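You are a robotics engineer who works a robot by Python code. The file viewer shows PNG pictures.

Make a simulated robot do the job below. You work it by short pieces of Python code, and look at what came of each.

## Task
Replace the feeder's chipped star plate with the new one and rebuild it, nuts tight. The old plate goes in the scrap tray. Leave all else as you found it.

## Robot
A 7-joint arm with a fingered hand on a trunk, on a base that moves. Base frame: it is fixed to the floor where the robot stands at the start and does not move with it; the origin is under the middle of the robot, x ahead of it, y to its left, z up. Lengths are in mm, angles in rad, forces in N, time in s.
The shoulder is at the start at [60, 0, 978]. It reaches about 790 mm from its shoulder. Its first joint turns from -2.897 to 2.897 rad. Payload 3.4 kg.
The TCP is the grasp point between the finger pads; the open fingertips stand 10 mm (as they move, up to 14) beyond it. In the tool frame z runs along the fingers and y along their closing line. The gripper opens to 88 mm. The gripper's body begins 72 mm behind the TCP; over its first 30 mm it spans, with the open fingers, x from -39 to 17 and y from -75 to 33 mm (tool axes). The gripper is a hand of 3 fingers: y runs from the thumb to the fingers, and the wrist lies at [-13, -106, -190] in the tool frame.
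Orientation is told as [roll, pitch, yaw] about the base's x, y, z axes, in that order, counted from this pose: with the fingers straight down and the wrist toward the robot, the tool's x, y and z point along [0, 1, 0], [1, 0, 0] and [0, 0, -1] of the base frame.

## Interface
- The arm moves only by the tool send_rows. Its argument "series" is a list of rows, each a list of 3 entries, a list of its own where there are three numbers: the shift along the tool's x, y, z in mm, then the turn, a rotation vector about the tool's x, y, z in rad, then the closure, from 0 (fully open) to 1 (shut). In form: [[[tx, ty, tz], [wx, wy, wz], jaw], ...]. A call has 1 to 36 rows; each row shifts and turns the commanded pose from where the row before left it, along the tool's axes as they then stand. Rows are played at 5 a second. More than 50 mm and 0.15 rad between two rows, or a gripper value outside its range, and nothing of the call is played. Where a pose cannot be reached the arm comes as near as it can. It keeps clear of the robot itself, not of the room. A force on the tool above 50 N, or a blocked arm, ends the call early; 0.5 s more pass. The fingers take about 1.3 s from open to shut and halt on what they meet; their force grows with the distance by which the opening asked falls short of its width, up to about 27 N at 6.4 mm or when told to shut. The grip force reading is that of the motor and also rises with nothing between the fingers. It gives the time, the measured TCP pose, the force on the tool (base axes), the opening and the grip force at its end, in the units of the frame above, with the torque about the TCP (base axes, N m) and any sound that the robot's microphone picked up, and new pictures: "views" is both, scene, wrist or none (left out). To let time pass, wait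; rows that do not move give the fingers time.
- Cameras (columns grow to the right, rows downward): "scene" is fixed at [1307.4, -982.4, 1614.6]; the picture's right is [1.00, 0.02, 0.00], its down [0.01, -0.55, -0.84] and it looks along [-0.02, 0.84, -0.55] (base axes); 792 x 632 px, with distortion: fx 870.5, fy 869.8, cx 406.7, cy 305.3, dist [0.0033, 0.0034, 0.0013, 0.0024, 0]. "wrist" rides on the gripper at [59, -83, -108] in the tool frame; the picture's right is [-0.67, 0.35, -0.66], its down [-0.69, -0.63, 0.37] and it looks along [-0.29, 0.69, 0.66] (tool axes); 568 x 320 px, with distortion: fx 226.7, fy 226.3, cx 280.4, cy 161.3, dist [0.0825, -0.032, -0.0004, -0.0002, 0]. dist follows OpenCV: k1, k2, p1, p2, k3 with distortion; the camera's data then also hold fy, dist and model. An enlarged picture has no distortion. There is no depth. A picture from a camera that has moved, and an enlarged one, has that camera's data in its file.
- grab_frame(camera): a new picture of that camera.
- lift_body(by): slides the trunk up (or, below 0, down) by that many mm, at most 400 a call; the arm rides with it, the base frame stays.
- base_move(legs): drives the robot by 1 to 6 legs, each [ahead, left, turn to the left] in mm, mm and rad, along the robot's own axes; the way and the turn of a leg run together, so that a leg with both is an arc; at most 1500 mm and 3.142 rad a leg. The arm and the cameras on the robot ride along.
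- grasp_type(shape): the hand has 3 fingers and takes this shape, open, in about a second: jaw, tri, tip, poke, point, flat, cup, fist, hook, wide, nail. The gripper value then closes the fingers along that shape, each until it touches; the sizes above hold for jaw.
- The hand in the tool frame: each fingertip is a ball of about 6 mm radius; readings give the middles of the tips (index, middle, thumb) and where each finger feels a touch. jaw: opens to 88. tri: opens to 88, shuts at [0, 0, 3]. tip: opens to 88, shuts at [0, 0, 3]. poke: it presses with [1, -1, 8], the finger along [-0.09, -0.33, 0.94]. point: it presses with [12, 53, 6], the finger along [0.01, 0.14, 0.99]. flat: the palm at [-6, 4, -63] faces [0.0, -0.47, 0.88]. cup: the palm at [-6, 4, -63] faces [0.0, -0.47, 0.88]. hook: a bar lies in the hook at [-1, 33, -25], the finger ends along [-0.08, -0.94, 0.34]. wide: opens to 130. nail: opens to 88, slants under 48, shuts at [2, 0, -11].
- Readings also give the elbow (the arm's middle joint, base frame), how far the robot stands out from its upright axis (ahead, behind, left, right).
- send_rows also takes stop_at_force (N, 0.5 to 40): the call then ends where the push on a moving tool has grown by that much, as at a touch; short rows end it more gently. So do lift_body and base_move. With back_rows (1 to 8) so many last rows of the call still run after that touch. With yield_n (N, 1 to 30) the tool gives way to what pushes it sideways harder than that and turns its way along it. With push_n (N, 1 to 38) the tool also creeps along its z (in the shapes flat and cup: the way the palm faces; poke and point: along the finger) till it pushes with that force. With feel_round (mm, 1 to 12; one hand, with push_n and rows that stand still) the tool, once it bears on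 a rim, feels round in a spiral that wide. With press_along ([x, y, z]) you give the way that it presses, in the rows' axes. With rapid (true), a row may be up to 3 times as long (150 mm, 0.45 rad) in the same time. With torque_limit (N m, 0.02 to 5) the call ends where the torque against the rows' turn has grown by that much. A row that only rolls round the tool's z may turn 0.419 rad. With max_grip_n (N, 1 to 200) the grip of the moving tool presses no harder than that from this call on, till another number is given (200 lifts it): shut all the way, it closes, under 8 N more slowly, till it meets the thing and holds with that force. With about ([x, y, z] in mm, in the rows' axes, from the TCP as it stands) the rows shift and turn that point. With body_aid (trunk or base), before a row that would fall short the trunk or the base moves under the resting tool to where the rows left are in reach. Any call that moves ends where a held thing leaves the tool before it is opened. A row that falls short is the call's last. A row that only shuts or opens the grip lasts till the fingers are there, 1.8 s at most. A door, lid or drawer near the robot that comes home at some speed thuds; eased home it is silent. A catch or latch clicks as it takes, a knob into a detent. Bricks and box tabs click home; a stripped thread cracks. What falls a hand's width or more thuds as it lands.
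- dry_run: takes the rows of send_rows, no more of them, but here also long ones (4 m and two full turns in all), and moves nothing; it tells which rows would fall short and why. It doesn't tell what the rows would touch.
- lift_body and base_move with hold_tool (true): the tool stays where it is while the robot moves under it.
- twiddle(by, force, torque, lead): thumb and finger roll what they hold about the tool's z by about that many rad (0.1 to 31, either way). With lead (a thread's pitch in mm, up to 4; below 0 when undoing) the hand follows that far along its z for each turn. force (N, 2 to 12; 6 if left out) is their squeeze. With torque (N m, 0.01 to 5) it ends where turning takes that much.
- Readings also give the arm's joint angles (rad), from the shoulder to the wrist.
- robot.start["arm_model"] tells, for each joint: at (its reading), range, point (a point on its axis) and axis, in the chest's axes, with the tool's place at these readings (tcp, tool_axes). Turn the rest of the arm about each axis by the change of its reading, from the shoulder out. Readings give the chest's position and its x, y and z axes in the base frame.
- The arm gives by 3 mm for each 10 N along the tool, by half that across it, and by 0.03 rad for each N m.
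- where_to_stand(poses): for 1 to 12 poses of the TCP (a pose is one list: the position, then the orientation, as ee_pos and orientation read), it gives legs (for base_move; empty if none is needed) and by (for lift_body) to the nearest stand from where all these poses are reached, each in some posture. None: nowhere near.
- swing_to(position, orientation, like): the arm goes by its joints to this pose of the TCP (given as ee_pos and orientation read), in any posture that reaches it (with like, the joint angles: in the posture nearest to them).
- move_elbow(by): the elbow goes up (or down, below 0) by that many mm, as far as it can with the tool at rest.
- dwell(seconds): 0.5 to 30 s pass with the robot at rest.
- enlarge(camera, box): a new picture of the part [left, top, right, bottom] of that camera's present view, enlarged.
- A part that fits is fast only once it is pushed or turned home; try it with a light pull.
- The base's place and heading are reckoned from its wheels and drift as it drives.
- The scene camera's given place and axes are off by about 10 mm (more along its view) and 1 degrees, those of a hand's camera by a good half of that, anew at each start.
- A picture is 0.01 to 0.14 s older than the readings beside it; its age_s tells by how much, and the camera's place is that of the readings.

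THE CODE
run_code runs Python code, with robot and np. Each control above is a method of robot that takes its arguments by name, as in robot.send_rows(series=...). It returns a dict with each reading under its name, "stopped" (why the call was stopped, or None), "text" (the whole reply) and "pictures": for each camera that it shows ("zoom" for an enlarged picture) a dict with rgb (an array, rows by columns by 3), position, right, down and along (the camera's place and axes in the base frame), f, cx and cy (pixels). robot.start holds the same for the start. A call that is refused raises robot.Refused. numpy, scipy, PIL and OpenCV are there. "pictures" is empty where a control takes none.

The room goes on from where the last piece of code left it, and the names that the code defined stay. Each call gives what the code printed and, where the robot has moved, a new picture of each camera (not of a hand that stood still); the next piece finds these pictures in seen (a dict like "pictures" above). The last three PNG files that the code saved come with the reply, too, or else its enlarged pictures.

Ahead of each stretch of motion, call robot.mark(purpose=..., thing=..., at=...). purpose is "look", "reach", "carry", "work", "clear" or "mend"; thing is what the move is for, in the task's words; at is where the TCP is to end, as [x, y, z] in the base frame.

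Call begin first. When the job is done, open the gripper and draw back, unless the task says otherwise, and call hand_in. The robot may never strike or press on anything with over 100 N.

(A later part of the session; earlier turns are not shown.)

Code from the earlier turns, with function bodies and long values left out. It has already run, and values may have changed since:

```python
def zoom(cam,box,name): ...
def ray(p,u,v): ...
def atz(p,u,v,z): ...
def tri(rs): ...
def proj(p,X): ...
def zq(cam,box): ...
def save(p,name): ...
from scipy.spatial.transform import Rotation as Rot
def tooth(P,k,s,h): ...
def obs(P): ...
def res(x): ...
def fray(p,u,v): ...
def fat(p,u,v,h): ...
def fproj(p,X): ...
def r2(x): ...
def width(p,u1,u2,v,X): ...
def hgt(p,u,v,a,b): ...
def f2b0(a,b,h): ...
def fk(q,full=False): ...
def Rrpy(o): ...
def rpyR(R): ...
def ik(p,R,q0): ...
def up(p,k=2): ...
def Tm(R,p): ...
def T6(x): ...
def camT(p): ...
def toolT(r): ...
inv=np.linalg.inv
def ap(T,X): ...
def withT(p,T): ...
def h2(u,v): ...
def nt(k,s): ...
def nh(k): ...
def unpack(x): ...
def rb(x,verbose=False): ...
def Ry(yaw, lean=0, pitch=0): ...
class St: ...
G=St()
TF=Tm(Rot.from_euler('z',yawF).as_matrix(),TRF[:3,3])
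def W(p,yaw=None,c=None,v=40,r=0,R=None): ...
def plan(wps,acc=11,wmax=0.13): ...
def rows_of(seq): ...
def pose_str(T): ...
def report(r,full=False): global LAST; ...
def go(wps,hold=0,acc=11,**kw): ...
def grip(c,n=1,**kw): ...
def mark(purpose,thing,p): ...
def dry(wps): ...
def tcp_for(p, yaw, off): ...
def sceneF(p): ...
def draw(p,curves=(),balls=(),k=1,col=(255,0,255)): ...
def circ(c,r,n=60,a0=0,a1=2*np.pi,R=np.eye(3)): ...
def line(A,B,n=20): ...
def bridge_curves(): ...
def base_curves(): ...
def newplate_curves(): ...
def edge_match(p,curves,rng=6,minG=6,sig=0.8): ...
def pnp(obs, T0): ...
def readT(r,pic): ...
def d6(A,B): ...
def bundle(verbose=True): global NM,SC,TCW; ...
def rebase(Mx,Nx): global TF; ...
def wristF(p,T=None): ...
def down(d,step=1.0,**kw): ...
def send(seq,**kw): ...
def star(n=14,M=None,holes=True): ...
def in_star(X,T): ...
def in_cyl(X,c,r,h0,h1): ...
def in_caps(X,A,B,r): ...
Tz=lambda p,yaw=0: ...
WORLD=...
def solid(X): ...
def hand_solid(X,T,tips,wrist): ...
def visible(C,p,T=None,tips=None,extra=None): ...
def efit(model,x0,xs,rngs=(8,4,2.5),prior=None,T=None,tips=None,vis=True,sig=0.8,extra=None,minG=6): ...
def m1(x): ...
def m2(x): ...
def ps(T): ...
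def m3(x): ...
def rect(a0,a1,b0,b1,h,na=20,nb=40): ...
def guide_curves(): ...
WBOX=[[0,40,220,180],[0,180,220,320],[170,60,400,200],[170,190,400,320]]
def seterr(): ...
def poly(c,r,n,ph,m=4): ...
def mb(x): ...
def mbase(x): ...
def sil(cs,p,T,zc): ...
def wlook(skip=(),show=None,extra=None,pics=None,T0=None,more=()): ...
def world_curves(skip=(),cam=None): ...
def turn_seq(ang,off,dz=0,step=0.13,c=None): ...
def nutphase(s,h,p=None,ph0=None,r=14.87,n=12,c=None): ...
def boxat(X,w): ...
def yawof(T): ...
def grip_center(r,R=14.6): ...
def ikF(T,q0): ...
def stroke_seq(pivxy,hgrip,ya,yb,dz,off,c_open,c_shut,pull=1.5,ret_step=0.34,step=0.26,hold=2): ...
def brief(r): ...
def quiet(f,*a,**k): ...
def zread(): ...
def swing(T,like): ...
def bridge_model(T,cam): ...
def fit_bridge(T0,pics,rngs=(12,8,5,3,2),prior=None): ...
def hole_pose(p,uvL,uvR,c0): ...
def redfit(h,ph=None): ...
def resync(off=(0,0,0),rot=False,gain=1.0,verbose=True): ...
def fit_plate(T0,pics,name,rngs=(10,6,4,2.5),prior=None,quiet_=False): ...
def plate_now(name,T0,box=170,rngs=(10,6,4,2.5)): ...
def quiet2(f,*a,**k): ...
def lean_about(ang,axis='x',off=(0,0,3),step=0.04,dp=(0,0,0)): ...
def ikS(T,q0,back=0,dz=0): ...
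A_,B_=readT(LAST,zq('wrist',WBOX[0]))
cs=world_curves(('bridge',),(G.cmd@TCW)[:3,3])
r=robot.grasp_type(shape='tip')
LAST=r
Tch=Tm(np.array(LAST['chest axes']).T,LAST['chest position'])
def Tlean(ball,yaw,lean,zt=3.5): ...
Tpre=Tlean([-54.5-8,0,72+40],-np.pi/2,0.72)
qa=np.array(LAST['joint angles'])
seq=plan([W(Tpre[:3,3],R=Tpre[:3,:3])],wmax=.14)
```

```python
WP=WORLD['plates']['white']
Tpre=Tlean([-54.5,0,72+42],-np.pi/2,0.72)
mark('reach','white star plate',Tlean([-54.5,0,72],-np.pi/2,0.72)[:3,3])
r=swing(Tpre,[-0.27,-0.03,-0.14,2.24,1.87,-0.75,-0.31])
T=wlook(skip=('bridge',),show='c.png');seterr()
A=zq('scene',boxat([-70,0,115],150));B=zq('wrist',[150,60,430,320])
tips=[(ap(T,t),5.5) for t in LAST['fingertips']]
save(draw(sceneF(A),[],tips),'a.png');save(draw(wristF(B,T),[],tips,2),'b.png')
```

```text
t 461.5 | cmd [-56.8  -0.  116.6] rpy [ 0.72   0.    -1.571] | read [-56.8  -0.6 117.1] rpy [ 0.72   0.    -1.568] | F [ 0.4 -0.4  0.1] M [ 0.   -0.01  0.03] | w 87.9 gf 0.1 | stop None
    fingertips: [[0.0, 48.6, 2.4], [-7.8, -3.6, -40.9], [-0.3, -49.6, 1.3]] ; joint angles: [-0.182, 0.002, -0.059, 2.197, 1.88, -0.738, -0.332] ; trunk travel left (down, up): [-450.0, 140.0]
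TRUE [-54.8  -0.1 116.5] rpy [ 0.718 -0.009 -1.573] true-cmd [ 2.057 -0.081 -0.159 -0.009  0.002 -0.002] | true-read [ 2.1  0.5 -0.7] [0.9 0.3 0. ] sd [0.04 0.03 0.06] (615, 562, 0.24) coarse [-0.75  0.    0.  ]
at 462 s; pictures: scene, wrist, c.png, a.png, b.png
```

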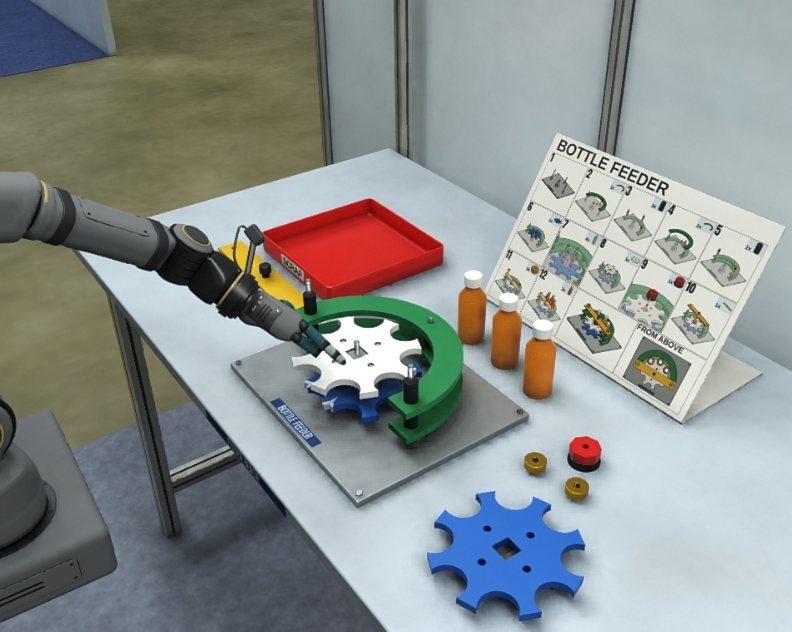

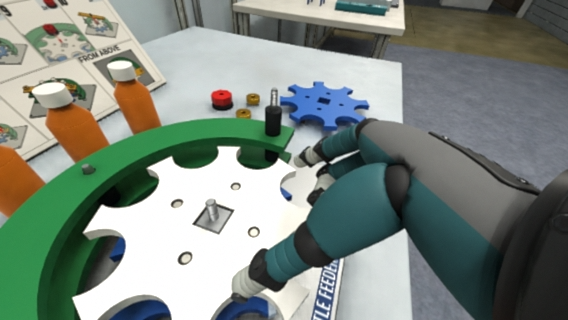

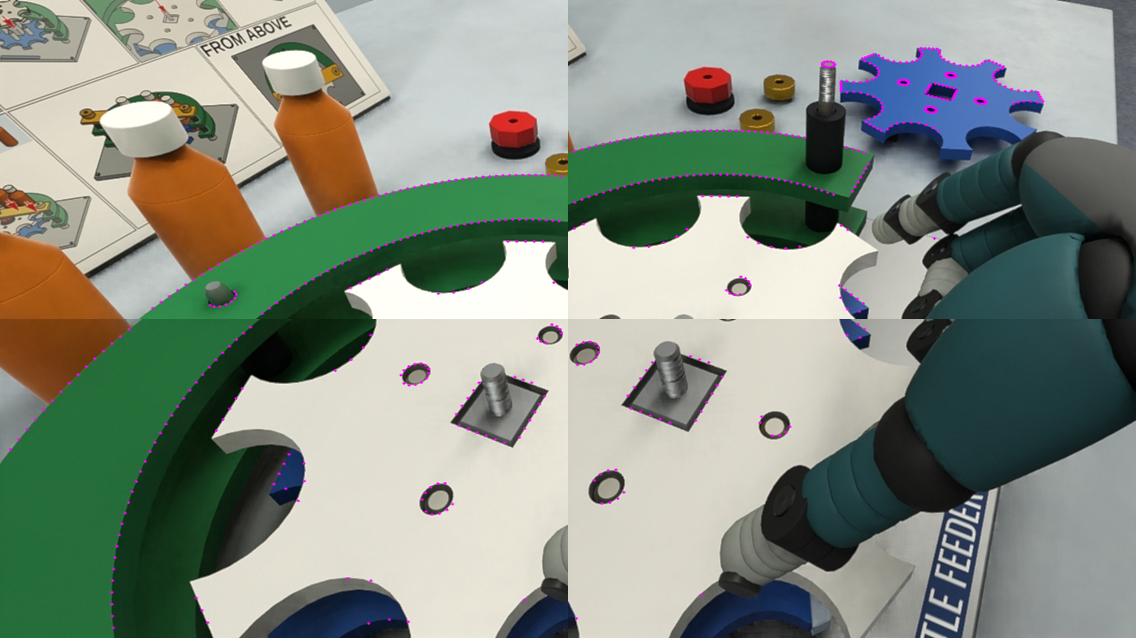

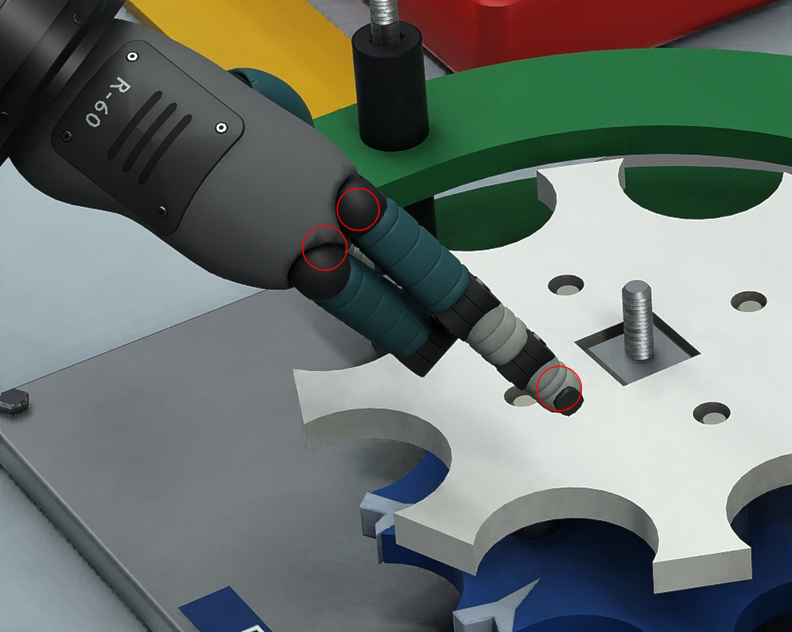

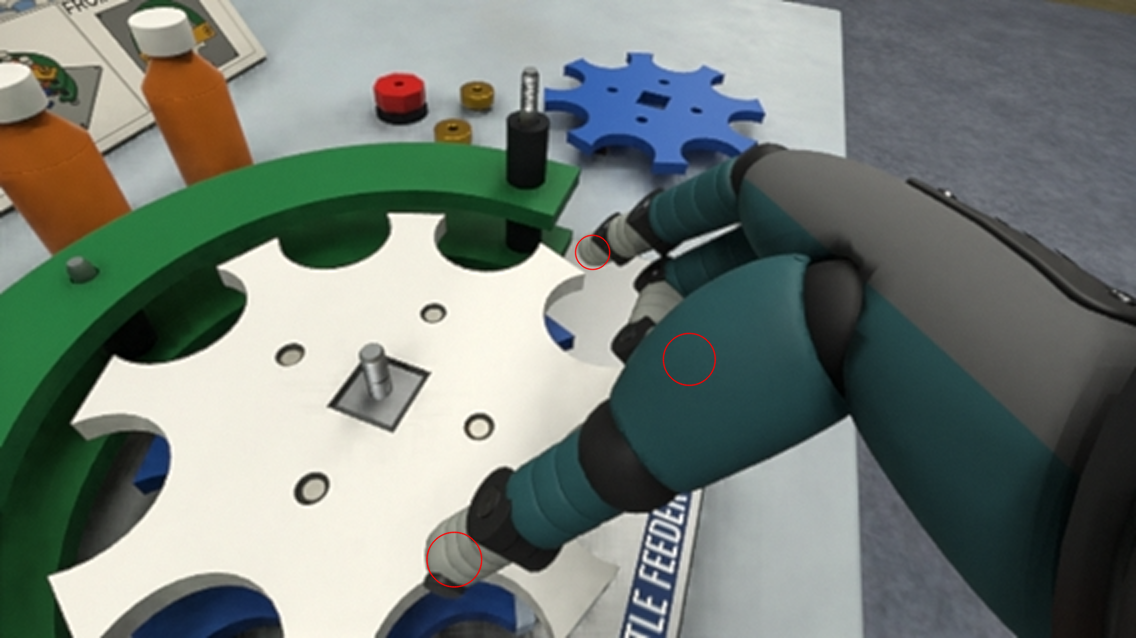

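```python
pS=sceneF(A);pW=wristF(B,T)
def tool_at_y(p,u,v,y):
    o,d=ray(p,u,v);Ti=inv(T);o=ap(Ti,o);d=Ti[:3,:3]@d;return o+d*(y-o[1])/d[1]
for y in (24,28,32,36):
    X=tool_at_y(pS,422,376,y);C=tool_at_y(pS,428,345,y);print(y,'corner',X.round(1),'centre',C.round(1),'in wrist',(proj(pW,ap(T,C))[0]*2).round(0),'angle',np.degrees(np.arctan2(3.5-X[2],-X[0])).round(1),np.hypot(3.5-X[2],X[0]).round(1))
```

```text
24 corner [-18.6  24.  -13.9] centre [-11.2  24.  -18.7] in wrist [647. 309.] angle 43.1 25.5
28 corner [-18.   28.  -17.7] centre [-10.7  28.  -22.5] in wrist [659. 293.] angle 49.6 27.8
32 corner [-17.5  32.  -21.5] centre [-10.2  32.  -26.3] in wrist [672. 277.] angle 55.1 30.5
36 corner [-16.9  36.  -25.3] centre [ -9.6  36.  -30.1] in wrist [685. 262.] angle 59.7 33.4
at 462 s; pictures: none, as the robot has not moved
```

```python
Tg=Tlean([-53.8,-0.5,71.8],-np.pi/2+0.018,0.72);Tg[:3,:3]=Rot.from_rotvec([0.006,0,0]).as_matrix()@Tg[:3,:3]
pg=Tg[:3,3]-G.err
r=go([W(pg+[0,0,14],R=Tg[:3,:3],v=18),W(pg,v=6)],stop_at_force=4)
T=wlook(skip=('bridge',));print(pose_str(Tg))
A=zq('scene',boxat([-60,0,85],130));B=zq('wrist',[150,60,430,320])
tips=[(ap(T,t),5.5) for t in LAST['fingertips']]
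save(draw(sceneF(A),[],tips),'a.png');save(draw(wristF(B,T),[],tips,2),'b.png')
```

```text
t 463.7 | cmd [-58.2  -0.5  74.6] rpy [ 0.72   0.006 -1.553] | read [-58.2  -0.4  75.5] rpy [ 0.718  0.009 -1.55 ] | F [ 0.1  0.2 -0.2] M [-0.    0.01  0.  ] | w 87.9 gf 0.1 | stop None
    fingertips: [[0.0, 48.6, 2.4], [-7.8, -3.6, -40.9], [-0.3, -49.6, 1.3]] ; joint angles: [-0.178, 0.082, -0.065, 2.257, 1.723, -0.675, -0.134] ; joints allow a turn about the tool's z of: [4.712, -6.283] ; trunk travel left (down, up): [-450.0, 140.0]
TRUE [-56.4   0.5  76. ] rpy [ 0.716  0.001 -1.554] true-cmd [ 1.784  0.987  1.441 -0.005  0.004 -0.001] | true-read [1.8 1.  0.5] [-0.5 -0.9  0.5] sd [0.03 0.03 0.05] (599, 540, 0.27) coarse [-1.5   0.    0.75]
[-56.1  -0.5  74.4] rpy [ 0.72   0.006 -1.553]
at 464 s; pictures: scene, wrist, a.png, b.png
```

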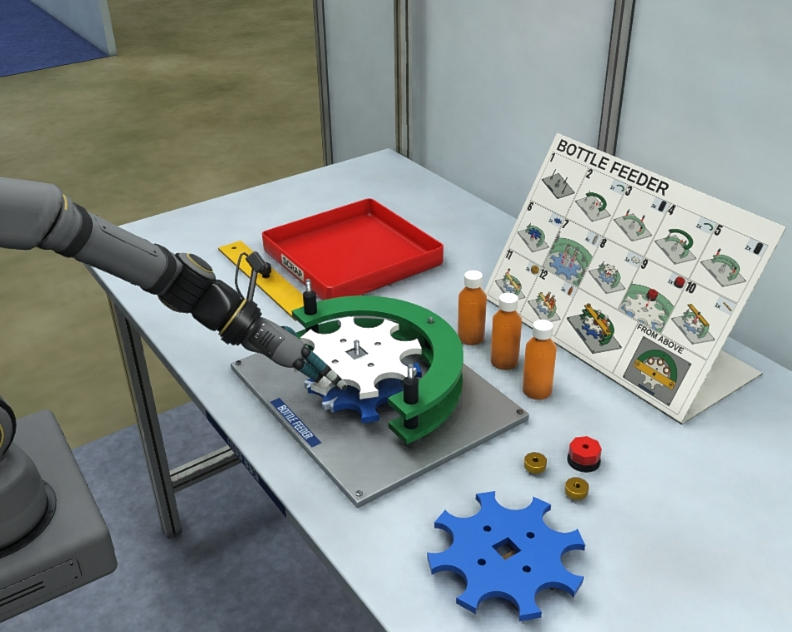

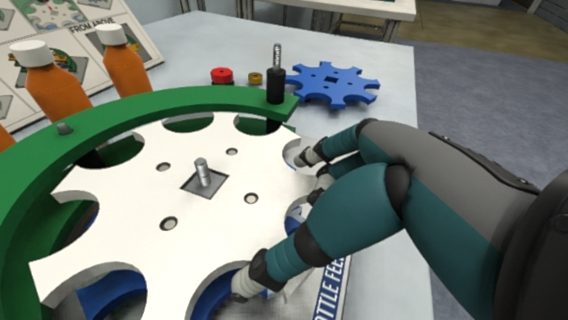

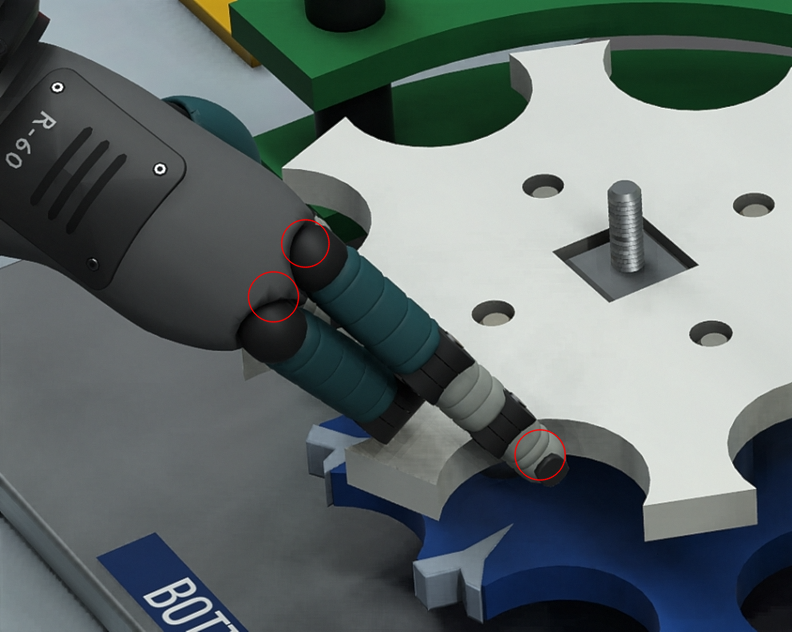

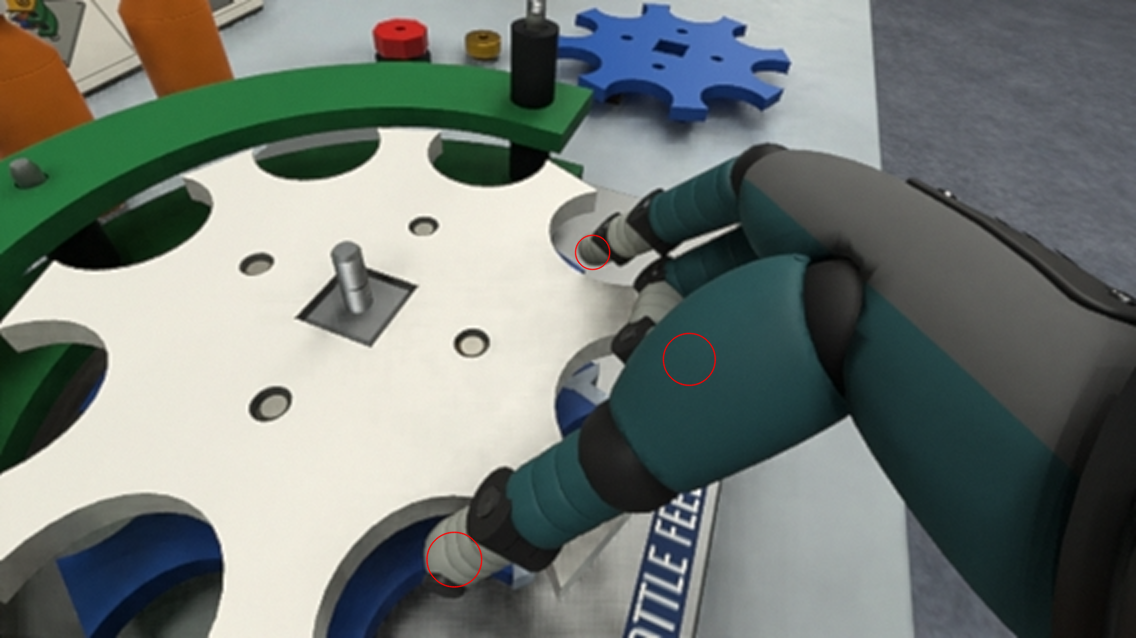

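```python
r=go([W(G.cmd[:3,3]+[0,-0.5,-2.2],v=3)],hold=2)
r=grip(0.6,2,max_grip_n=200)
GRW=G.cmd.copy()
mark('carry','white star plate',G.cmd[:3,3]+[0,0,6])
sq=lean_about(0.10,'y_tool',off=(0,0,3.5),dp=(0,0,5));r=send(sq+[sq[-1]]*3)
Tp=plate_now('white',Tz([0,0.3,77.5],.018),rngs=(14,10,6,4,2.5))
A=zq('scene',boxat([-50,0,85],150));save(A,'a.png');save(up(zq('wrist',[150,60,430,320])),'b.png')
```

```text
t 464.5 | cmd [-58.2  -1.   72.4] rpy [ 0.72   0.006 -1.553] | read [-57.6   0.2  72.6] rpy [ 0.718  0.009 -1.55 ] | F [ 0.2 -0.7 -0.1] M [0.   0.02 0.  ] | w 87.9 gf 0.1 | stop None
    mean force: [-0.04, -0.21, 0.02] ; fingertips: [[0.0, 48.6, 2.4], [-7.8, -3.6, -40.9], [-0.3, -49.6, 1.3]] ; joint angles: [-0.178, 0.091, -0.065, 2.258, 1.712, -0.674, -0.122] ; joints allow a turn about the tool's z of: [4.712, -6.283] ; trunk travel left (down, up): [-450.0, 140.0]
t 465.8 | cmd [-58.2  -1.   72.4] rpy [ 0.72   0.006 -1.553] | read [-58.2  -0.   73.1] rpy [ 0.718  0.008 -1.551] | F [-2.1 -1.3 -0.4] M [-0.05  0.04 -0.02] | w 71.1 gf 26.5 | stop None
    mean force: [-0.71, -0.5, 0.25] ; fingertips: [[0.5, 39.1, 3.9], [-6.7, -2.0, -45.5], [0.2, -40.6, 3.1]] ; touch: [[0.0, 36.8, 2.8], -, [-0.8, -38.7, 0.7]] ; joint angles: [-0.178, 0.089, -0.065, 2.258, 1.714, -0.675, -0.124] ; joints allow a turn about the tool's z of: [4.712, -6.283] ; trunk travel left (down, up): [-450.0, 140.0]
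t 467.1 | cmd [-58.4  -1.   77.1] rpy [ 0.82   0.006 -1.553] | read [-57.9  -1.2  76.6] rpy [ 0.817  0.006 -1.553] | F [-2.  -0.4 -2.2] M [0.01 0.04 0.  ] | w 71.1 gf 26.9 | stop None
    mean force: [-1.0, -0.92, -1.03] ; fingertips: [[0.5, 39.1, 3.9], [-7.0, -2.4, -48.7], [-1.0, -41.1, 3.2]] ; touch: [[0.0, 37.6, 2.8], -, [-1.3, -37.5, 1.6]] ; joint angles: [-0.183, 0.075, -0.07, 2.318, 1.531, -0.675, 0.11] ; joints allow a turn about the tool's z of: [1.222, -6.283] ; trunk travel left (down, up): [-450.0, 140.0]
white [ 0.2  0.5 76.8] rpy [-0.012  0.031  0.028] [0.019 0.015 0.018 0.    0.    0.   ] (498, 469, 0.35)
   hand [-57.1  -0.1  77.7] rpy [ 0.817  0.    -1.557] plate in hand [38.6  0.1 42.4] rel tilt [-0.641  0.659  1.498]
at 467 s; pictures: scene, wrist, a.png, b.png
```

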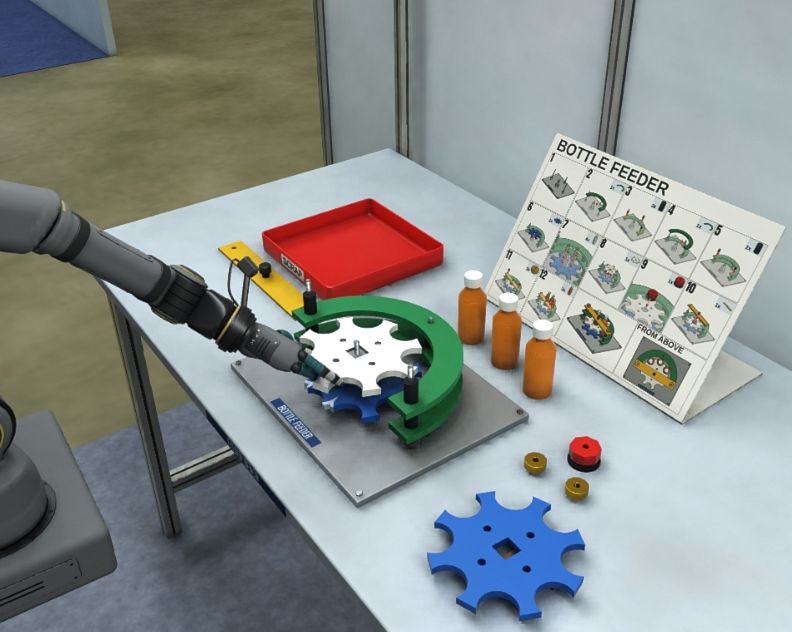

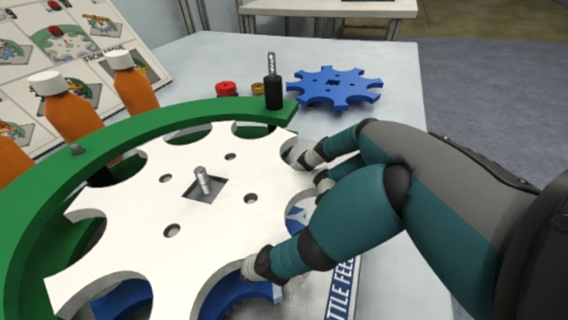

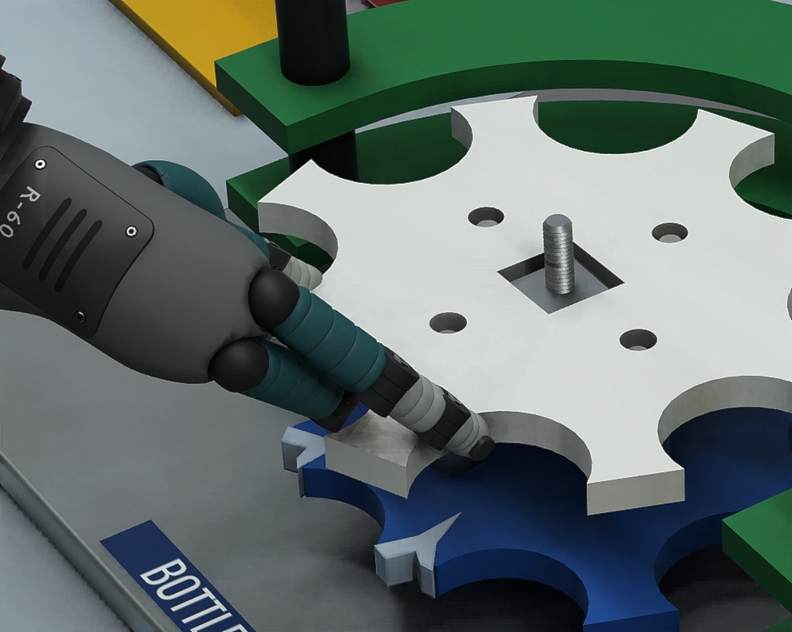

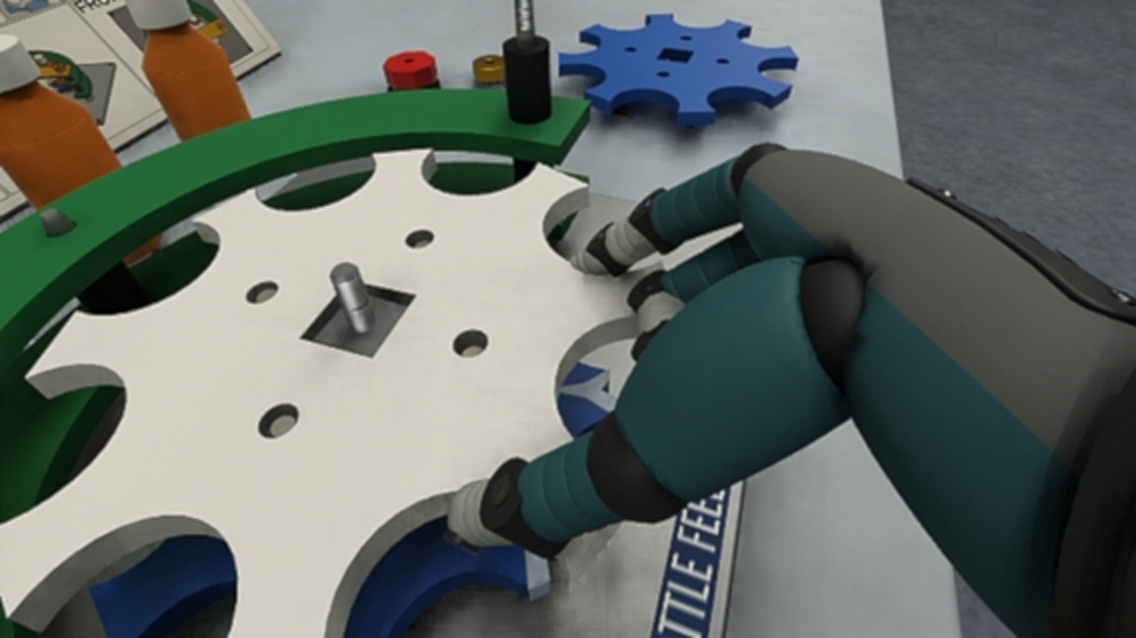

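```python
T=G.true;B=zq('wrist',[270,130,370,230]);A=zq('scene',boxat([-75,-25,82],60))
Tp=WORLD['plates']['white']
cs=[ap(Tp,c) for c in star(20)]
save(draw(sceneF(A),cs),'a.png');save(draw(wristF(B,T),cs,k=2),'b.png')
```

```text
at 467 s; pictures: a.png, b.png
```

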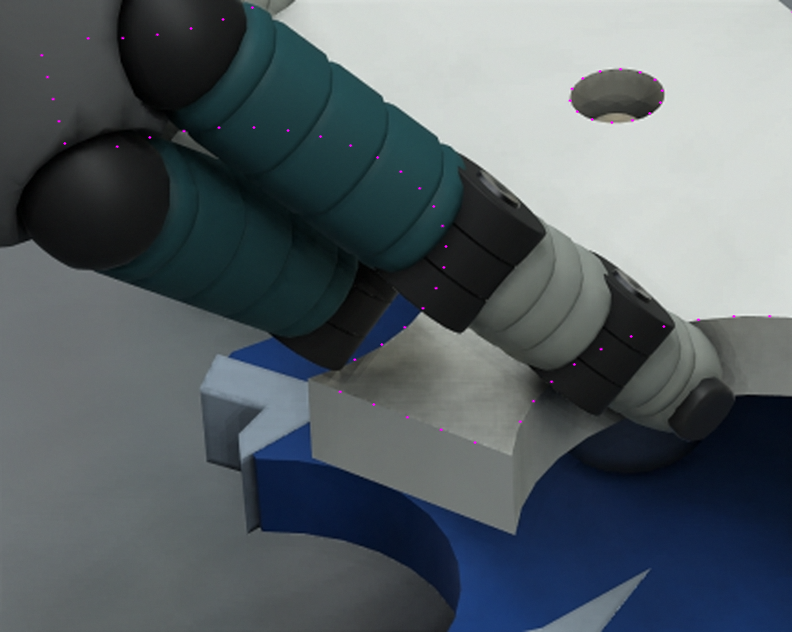

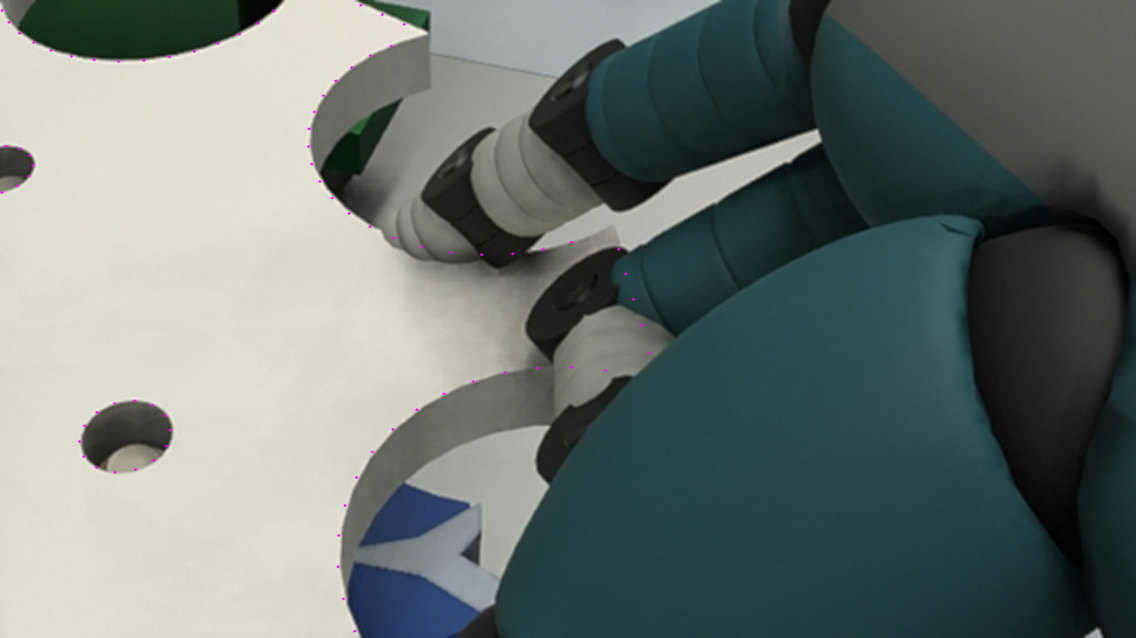

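```python
r=grip(0.3,3)
Tp=plate_now('white',Tp,rngs=(8,5,3,2.5));T=G.true
B=zq('wrist',[270,130,370,230]);A=zq('scene',boxat([-75,-25,82],60))
cs=[ap(Tp,c) for c in star(20)]
save(draw(sceneF(A),cs),'a.png');save(draw(wristF(B,T),cs,k=2),'b.png')
```

```text
t 467.9 | cmd [-58.4  -1.   77.1] rpy [ 0.82   0.006 -1.553] | read [-57.9  -1.1  76.6] rpy [ 0.817  0.006 -1.553] | F [-1.4  0.5 -1.4] M [ 0.01  0.04 -0.01] | w 71.1 gf 27.3 | stop None
    mean force: [-1.84, -0.74, -1.2] ; fingertips: [[0.5, 39.1, 3.9], [-7.0, -2.4, -48.7], [-1.0, -41.1, 3.2]] ; touch: [[0.1, 37.4, 3.0], -, [-1.1, -38.7, 1.0]] ; joint angles: [-0.183, 0.075, -0.07, 2.318, 1.531, -0.675, 0.108] ; joints allow a turn about the tool's z of: [1.222, -6.283] ; trunk travel left (down, up): [-450.0, 140.0]
white [ 0.3  0.4 76.9] rpy [-0.007  0.033  0.025] [0.017 0.014 0.016 0.    0.    0.   ] (500, 497, 0.28)
   hand [-57.   -0.1  77.7] rpy [ 0.816 -0.    -1.557] plate in hand [38.7  0.2 42.3] rel tilt [-0.634  0.658  1.498]
at 468 s; pictures: scene, wrist, a.png, b.png
```

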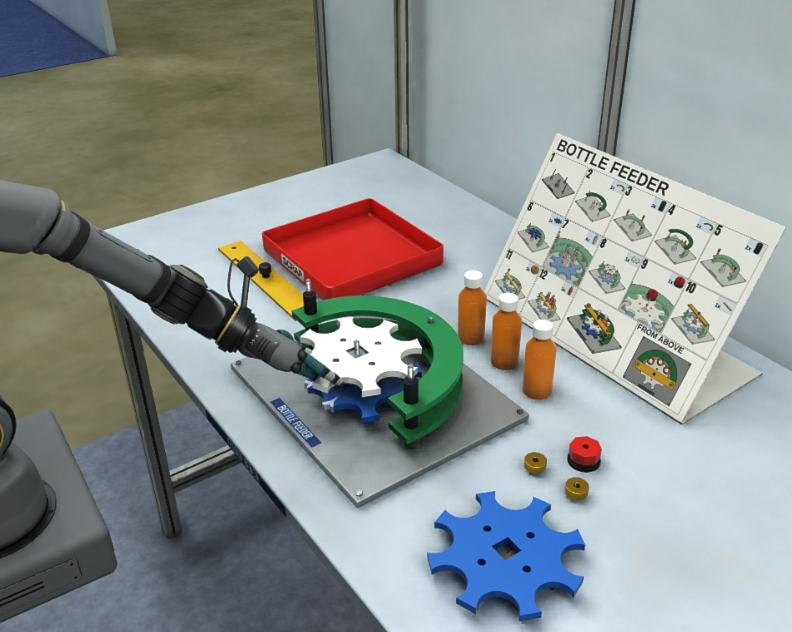

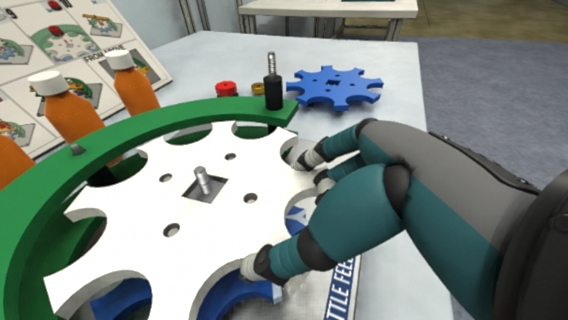

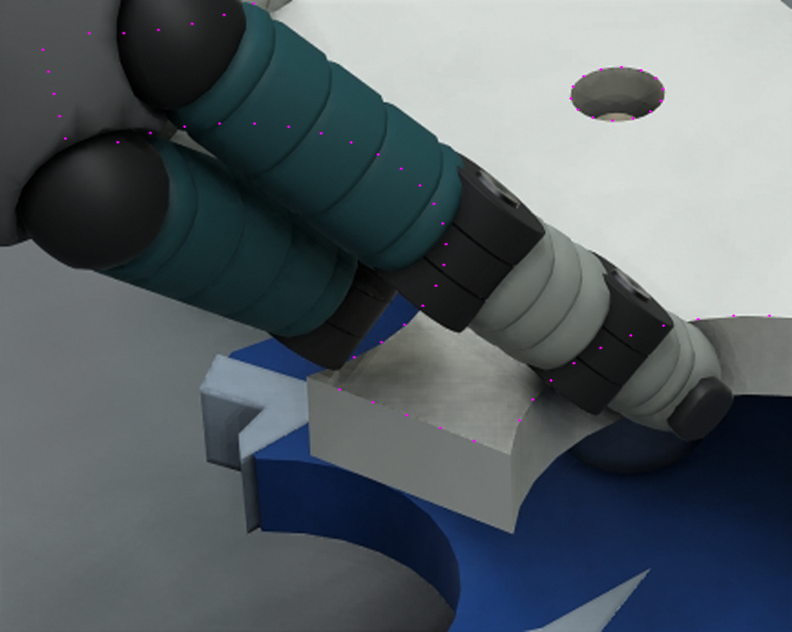

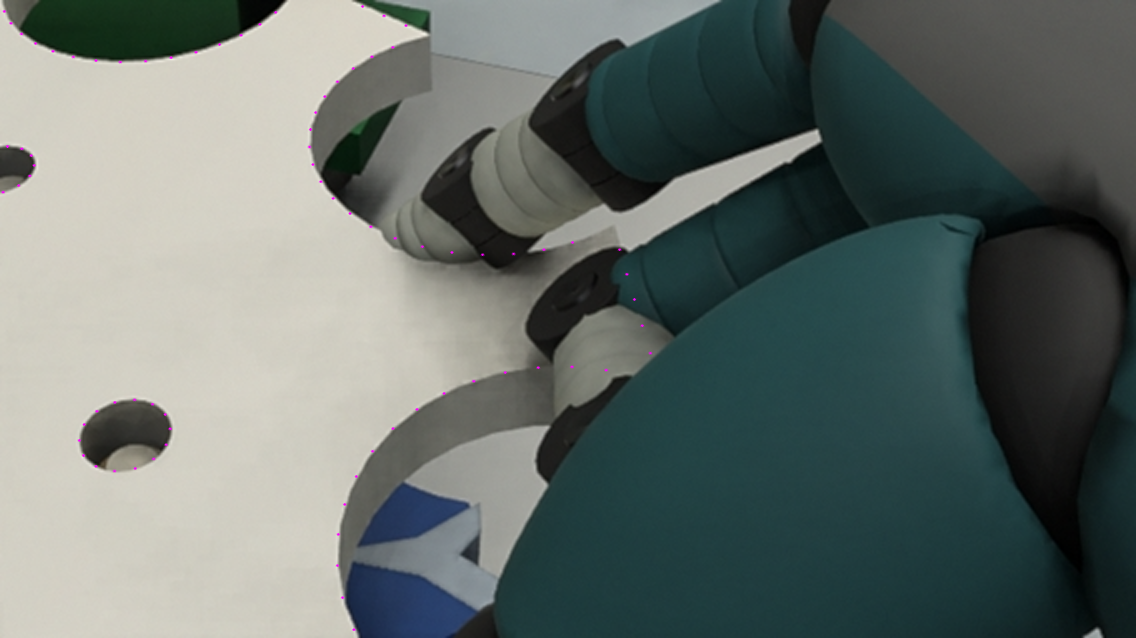

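```python
sq=lean_about(0.12,'y_tool',off=(0,0,3.5),dp=(-0.6,0,1));r=send(sq+[sq[-1]]*3)
Tp=plate_now('white',Tp,rngs=(14,10,6,4,2.5));T=G.true
B=zq('wrist',[270,130,370,230]);A=zq('scene',boxat([-75,-25,82],60))
cs=[ap(Tp,c) for c in star(20)]
save(draw(sceneF(A),cs),'a.png');save(draw(wristF(B,T),cs,k=2),'b.png')
```

```text
t 469.2 | cmd [-59.3  -1.   77.8] rpy [ 0.94   0.006 -1.553] | read [-58.6   1.1  78.2] rpy [ 0.939  0.004 -1.547] | F [ 0.3  0.6 -0.5] M [0.04 0.1  0.02] | w 71.1 gf 26.9 | stop None
    mean force: [-0.41, 0.61, -1.83] ; fingertips: [[0.5, 39.1, 3.9], [-6.2, -2.2, -49.7], [-1.0, -41.1, 3.2]] ; touch: [[-0.3, 36.8, 2.3], [-14.9, 23.0, -22.8], [-1.2, -38.6, 1.6]] ; joint angles: [-0.187, 0.082, -0.07, 2.386, 1.295, -0.714, 0.41] ; joints allow a turn about the tool's z of: [1.222, -0.873] ; trunk travel left (down, up): [-450.0, 140.0]
white [ 0.1  0.4 80. ] rpy [-0.005 -0.008  0.027] [0.023 0.023 0.021 0.    0.    0.   ] (350, 303, 0.23)
   hand [-59.5   0.1  79. ] rpy [ 0.937 -0.002 -1.55 ] plate in hand [36.1  0.9 47.4] rel tilt [-0.757  0.712  1.444]
at 469 s; pictures: scene, wrist, a.png, b.png
```

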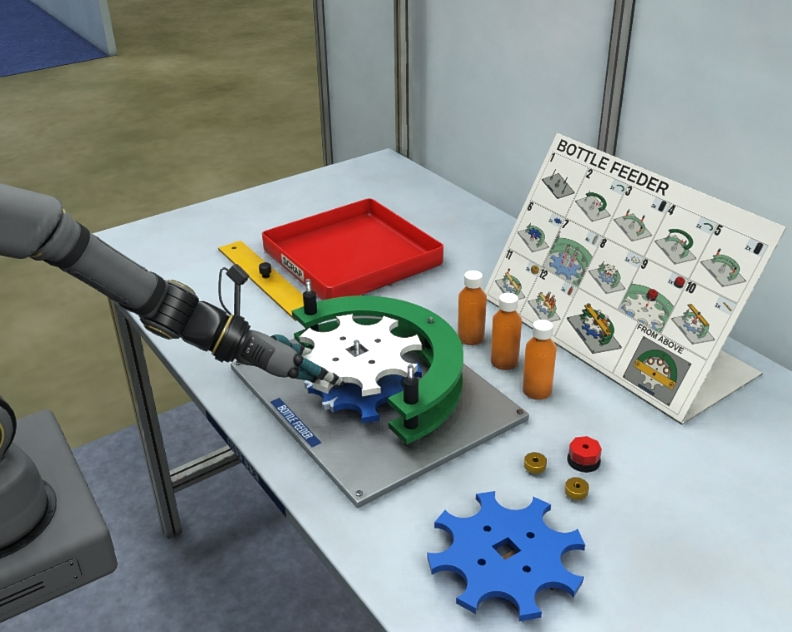

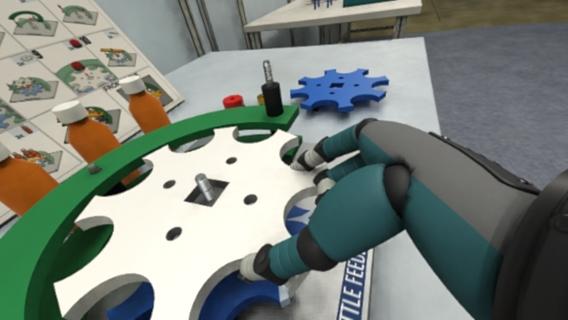

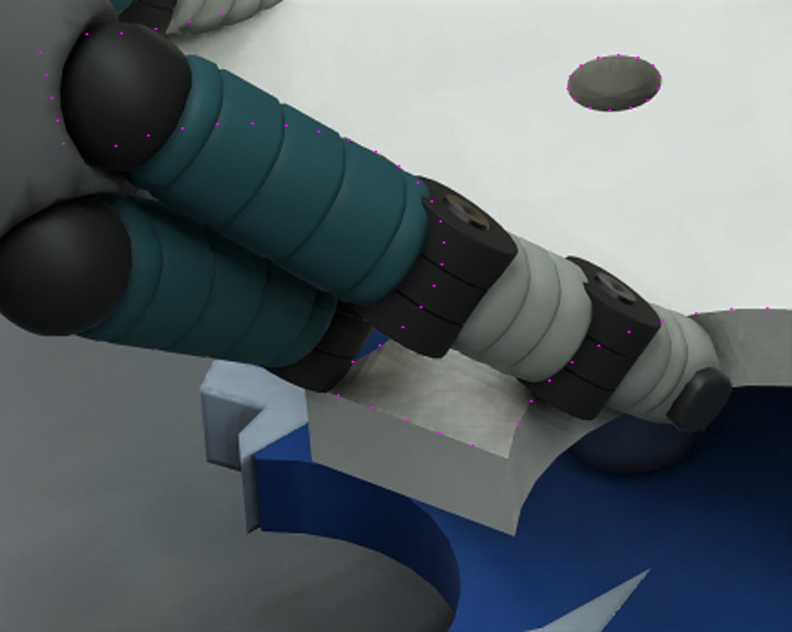

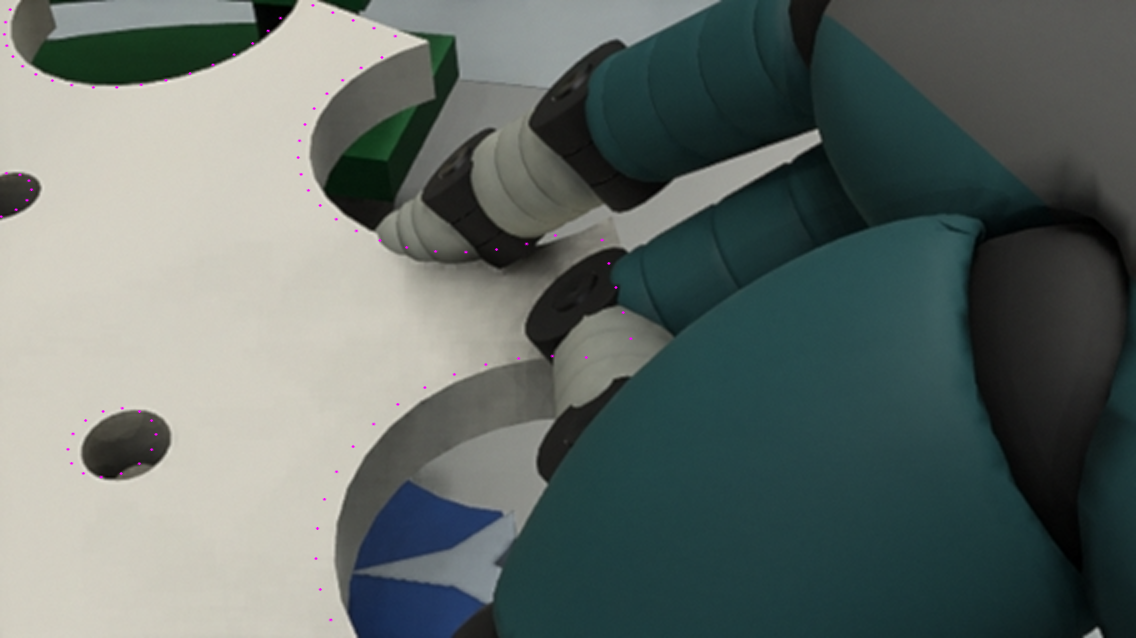

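```python
p0=G.cmd[:3,3].copy()
mark('carry','white star plate',p0+[0,0,34])
r=go([W(p0+[0,0,8],v=3),W(p0+[0,0,34],v=6)],hold=3,stop_at_force=4)
Tq=Tp.copy();Tq[2,3]+=34
Tp=plate_now('white',Tq,rngs=(14,10,6,4,2.5));save(G.A,'a.png')
```

```text
t 471.6 | cmd [-59.3  -1.  111.8] rpy [ 0.94   0.006 -1.553] | read [-59.1  -1.9 113.5] rpy [ 0.94   0.005 -1.55 ] | F [-0.5  0.2 -1.4] M [-0.01  0.08  0.01] | w 70.9 gf 26.7 | stop None
    mean force: [-0.03, -0.35, -1.47] ; fingertips: [[0.5, 39.1, 3.9], [-6.2, -2.2, -49.7], [0.0, -40.9, 3.6]] ; touch: [[-0.7, 36.6, 1.9], [-13.7, 22.4, -22.0], [-0.9, -37.6, 0.3]] ; joint angles: [-0.185, -0.023, -0.07, 2.363, 1.44, -0.693, 0.213] ; joints allow a turn about the tool's z of: [1.047, -0.698] ; trunk travel left (down, up): [-450.0, 140.0]
white [ -0.2  -1.1 114.7] rpy [ 0.006 -0.012  0.017] [0.022 0.021 0.02  0.    0.    0.   ] (319, 273, 0.21)
   hand [-61.2  -0.7 113.2] rpy [ 0.941 -0.002 -1.55 ] plate in hand [37.2  1.7 48.4] rel tilt [-0.748  0.707  1.436]
at 472 s; pictures: scene, wrist, a.png
```

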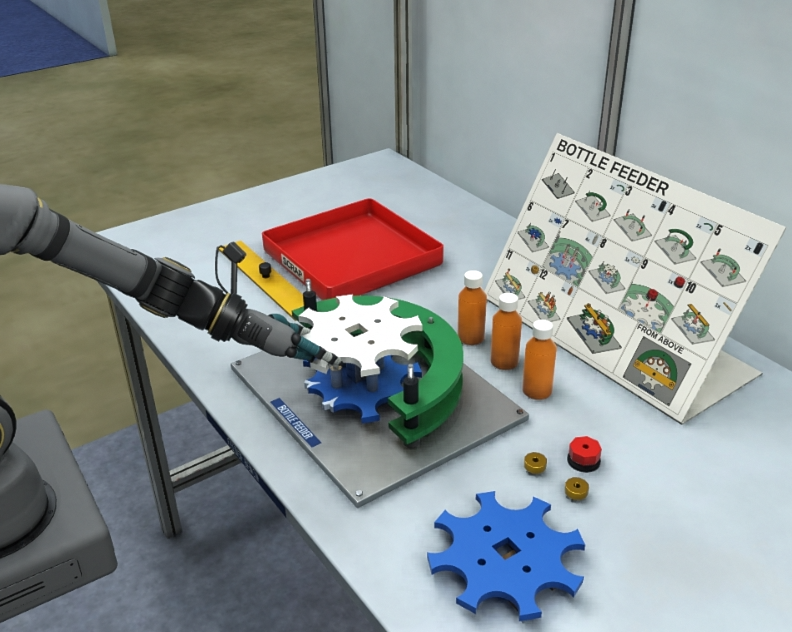

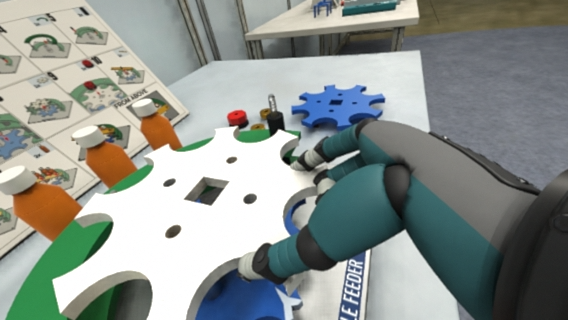

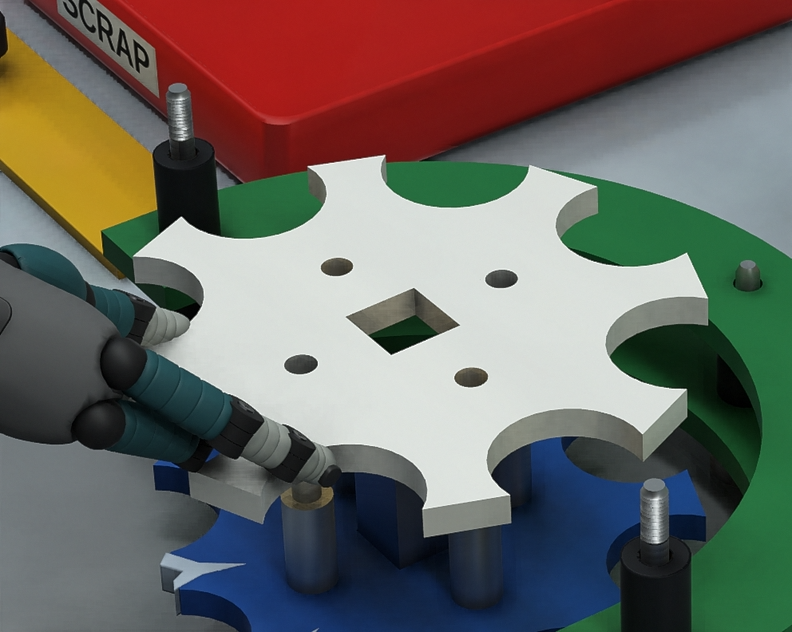

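```python
p0=G.cmd[:3,3].copy();WSP=np.array([-80,385.]);pe=np.array([WSP[0]-60,WSP[1]+2,-1.0])
mark('carry','white star plate',pe)
wps=[W(p0+[0,0,58],r=22,v=16),W([pe[0],pe[1]-40,170],r=60,v=30),W(pe+[0,0,70],r=20,v=26),W(pe+[0,0,25],v=18),W(pe+[0,0,10],v=8)]
seq=plan(wps,acc=5);print(len(seq),robot.dry_run(series=rows_of(seq[:36]))['text'])
assert len(seq)<=36
r=send(seq+[seq[-1]]*min(2,36-len(seq)))
A=zq('scene',boxat([*WSP,0],220));save(A,'a.png')
```

```text
28 every row is in reach
fingertips at the last pose, as now bent (base frame): [[883.0, 183.0, 838.0], [820.0, 187.0, 864.0], [833.0, 246.0, 839.0]]
t 477.7 | cmd [-140.  387.    9.] rpy [ 0.94   0.006 -1.553] | read [-139.9  387.6   10.2] rpy [ 0.94   0.005 -1.55 ] | F [ 0.4  0.5 -1.3] M [-0.    0.08 -0.04] | w 70.8 gf 26.9 | stop None
    mean force: [-0.4, 0.09, -1.48] ; fingertips: [[-0.1, 40.0, 4.3], [-6.2, -2.2, -49.7], [0.0, -40.9, 3.6]] ; touch: [[0.5, 36.7, 1.8], [-14.5, 22.6, -22.2], [-0.3, -37.5, 0.0]] ; joint angles: [-0.916, 0.805, 0.335, 1.58, 1.929, -1.552, 0.468] ; joints allow a turn about the tool's z of: [2.793, -3.665] ; trunk travel left (down, up): [-450.0, 140.0]
at 478 s; pictures: scene, wrist, a.png
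```

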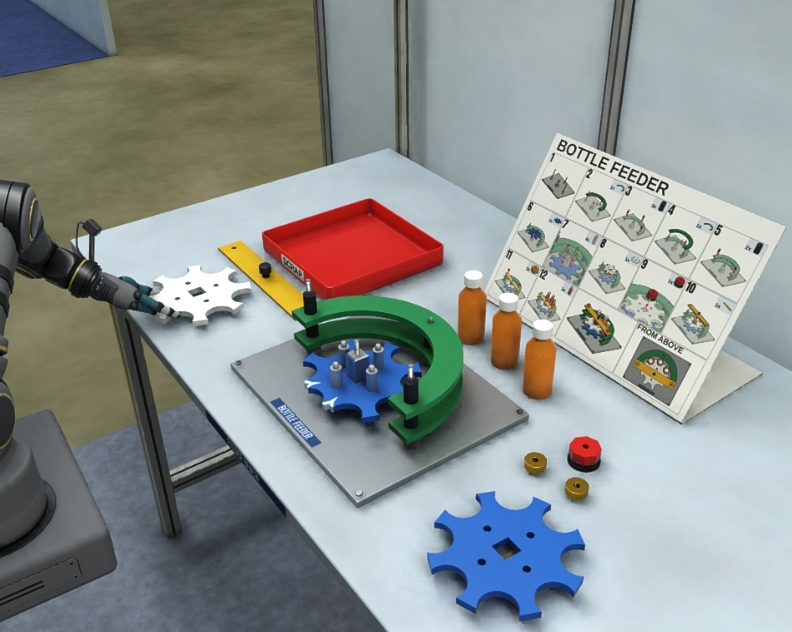

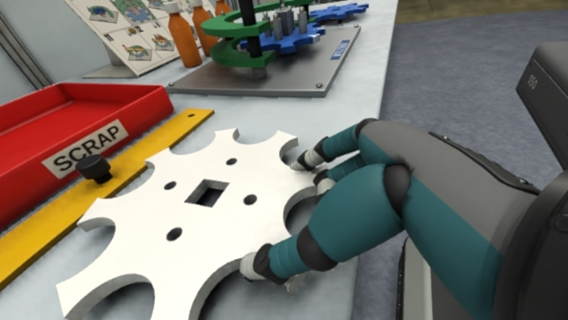

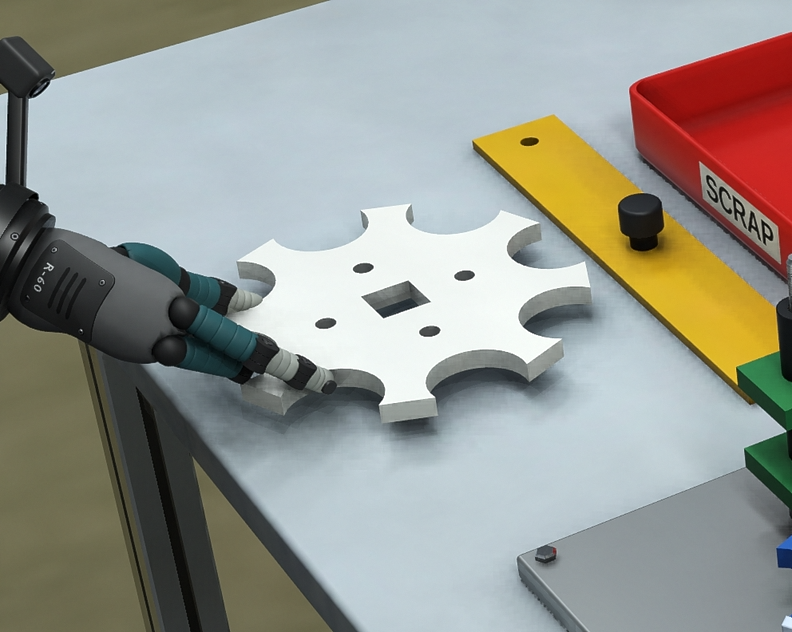

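```python
import inspect
mark('carry','white plate',[-140,387,-1])
r=down(14,1.2,stop_at_force=2)
print(brief(r))
```

```text
t 480.6 | cmd [-140.   387.    -3.6] rpy [ 0.94   0.006 -1.553] | read [-140.1  386.7   -3.6] rpy [ 0.94   0.005 -1.55 ] | F [ 0.3 -0.7 -0.5] M [ 0.01  0.06 -0.01] | w 70.8 gf 26.9 | stop stopped in row 12: the force on the tool changed by as much as was asked; the commanded pose now lies on the row's line, as far along as the tool got
    fingertips: [[-0.1, 40.0, 4.3], [-6.2, -2.2, -49.7], [1.0, -39.4, 3.3]] ; touch: [[0.1, 37.3, 2.0], [-14.4, 23.0, -22.5], [-0.2, -37.6, -0.3]] ; joint angles: [-0.92, 0.836, 0.33, 1.574, 1.92, -1.539, 0.489] ; joints allow a turn about the tool's z of: [2.793, -3.665] ; trunk travel left (down, up): [-451.0, 139.0] ; stopped in row 12: the force on the tool changed by as much as was asked; the commanded pose now lies on the row's line, as far along as the tool got
t 480.6 F [ 0.3 -0.7 -0.5] Mz -0.01 w 70.8 gf 26.9
at 481 s; pictures: scene, wrist
```

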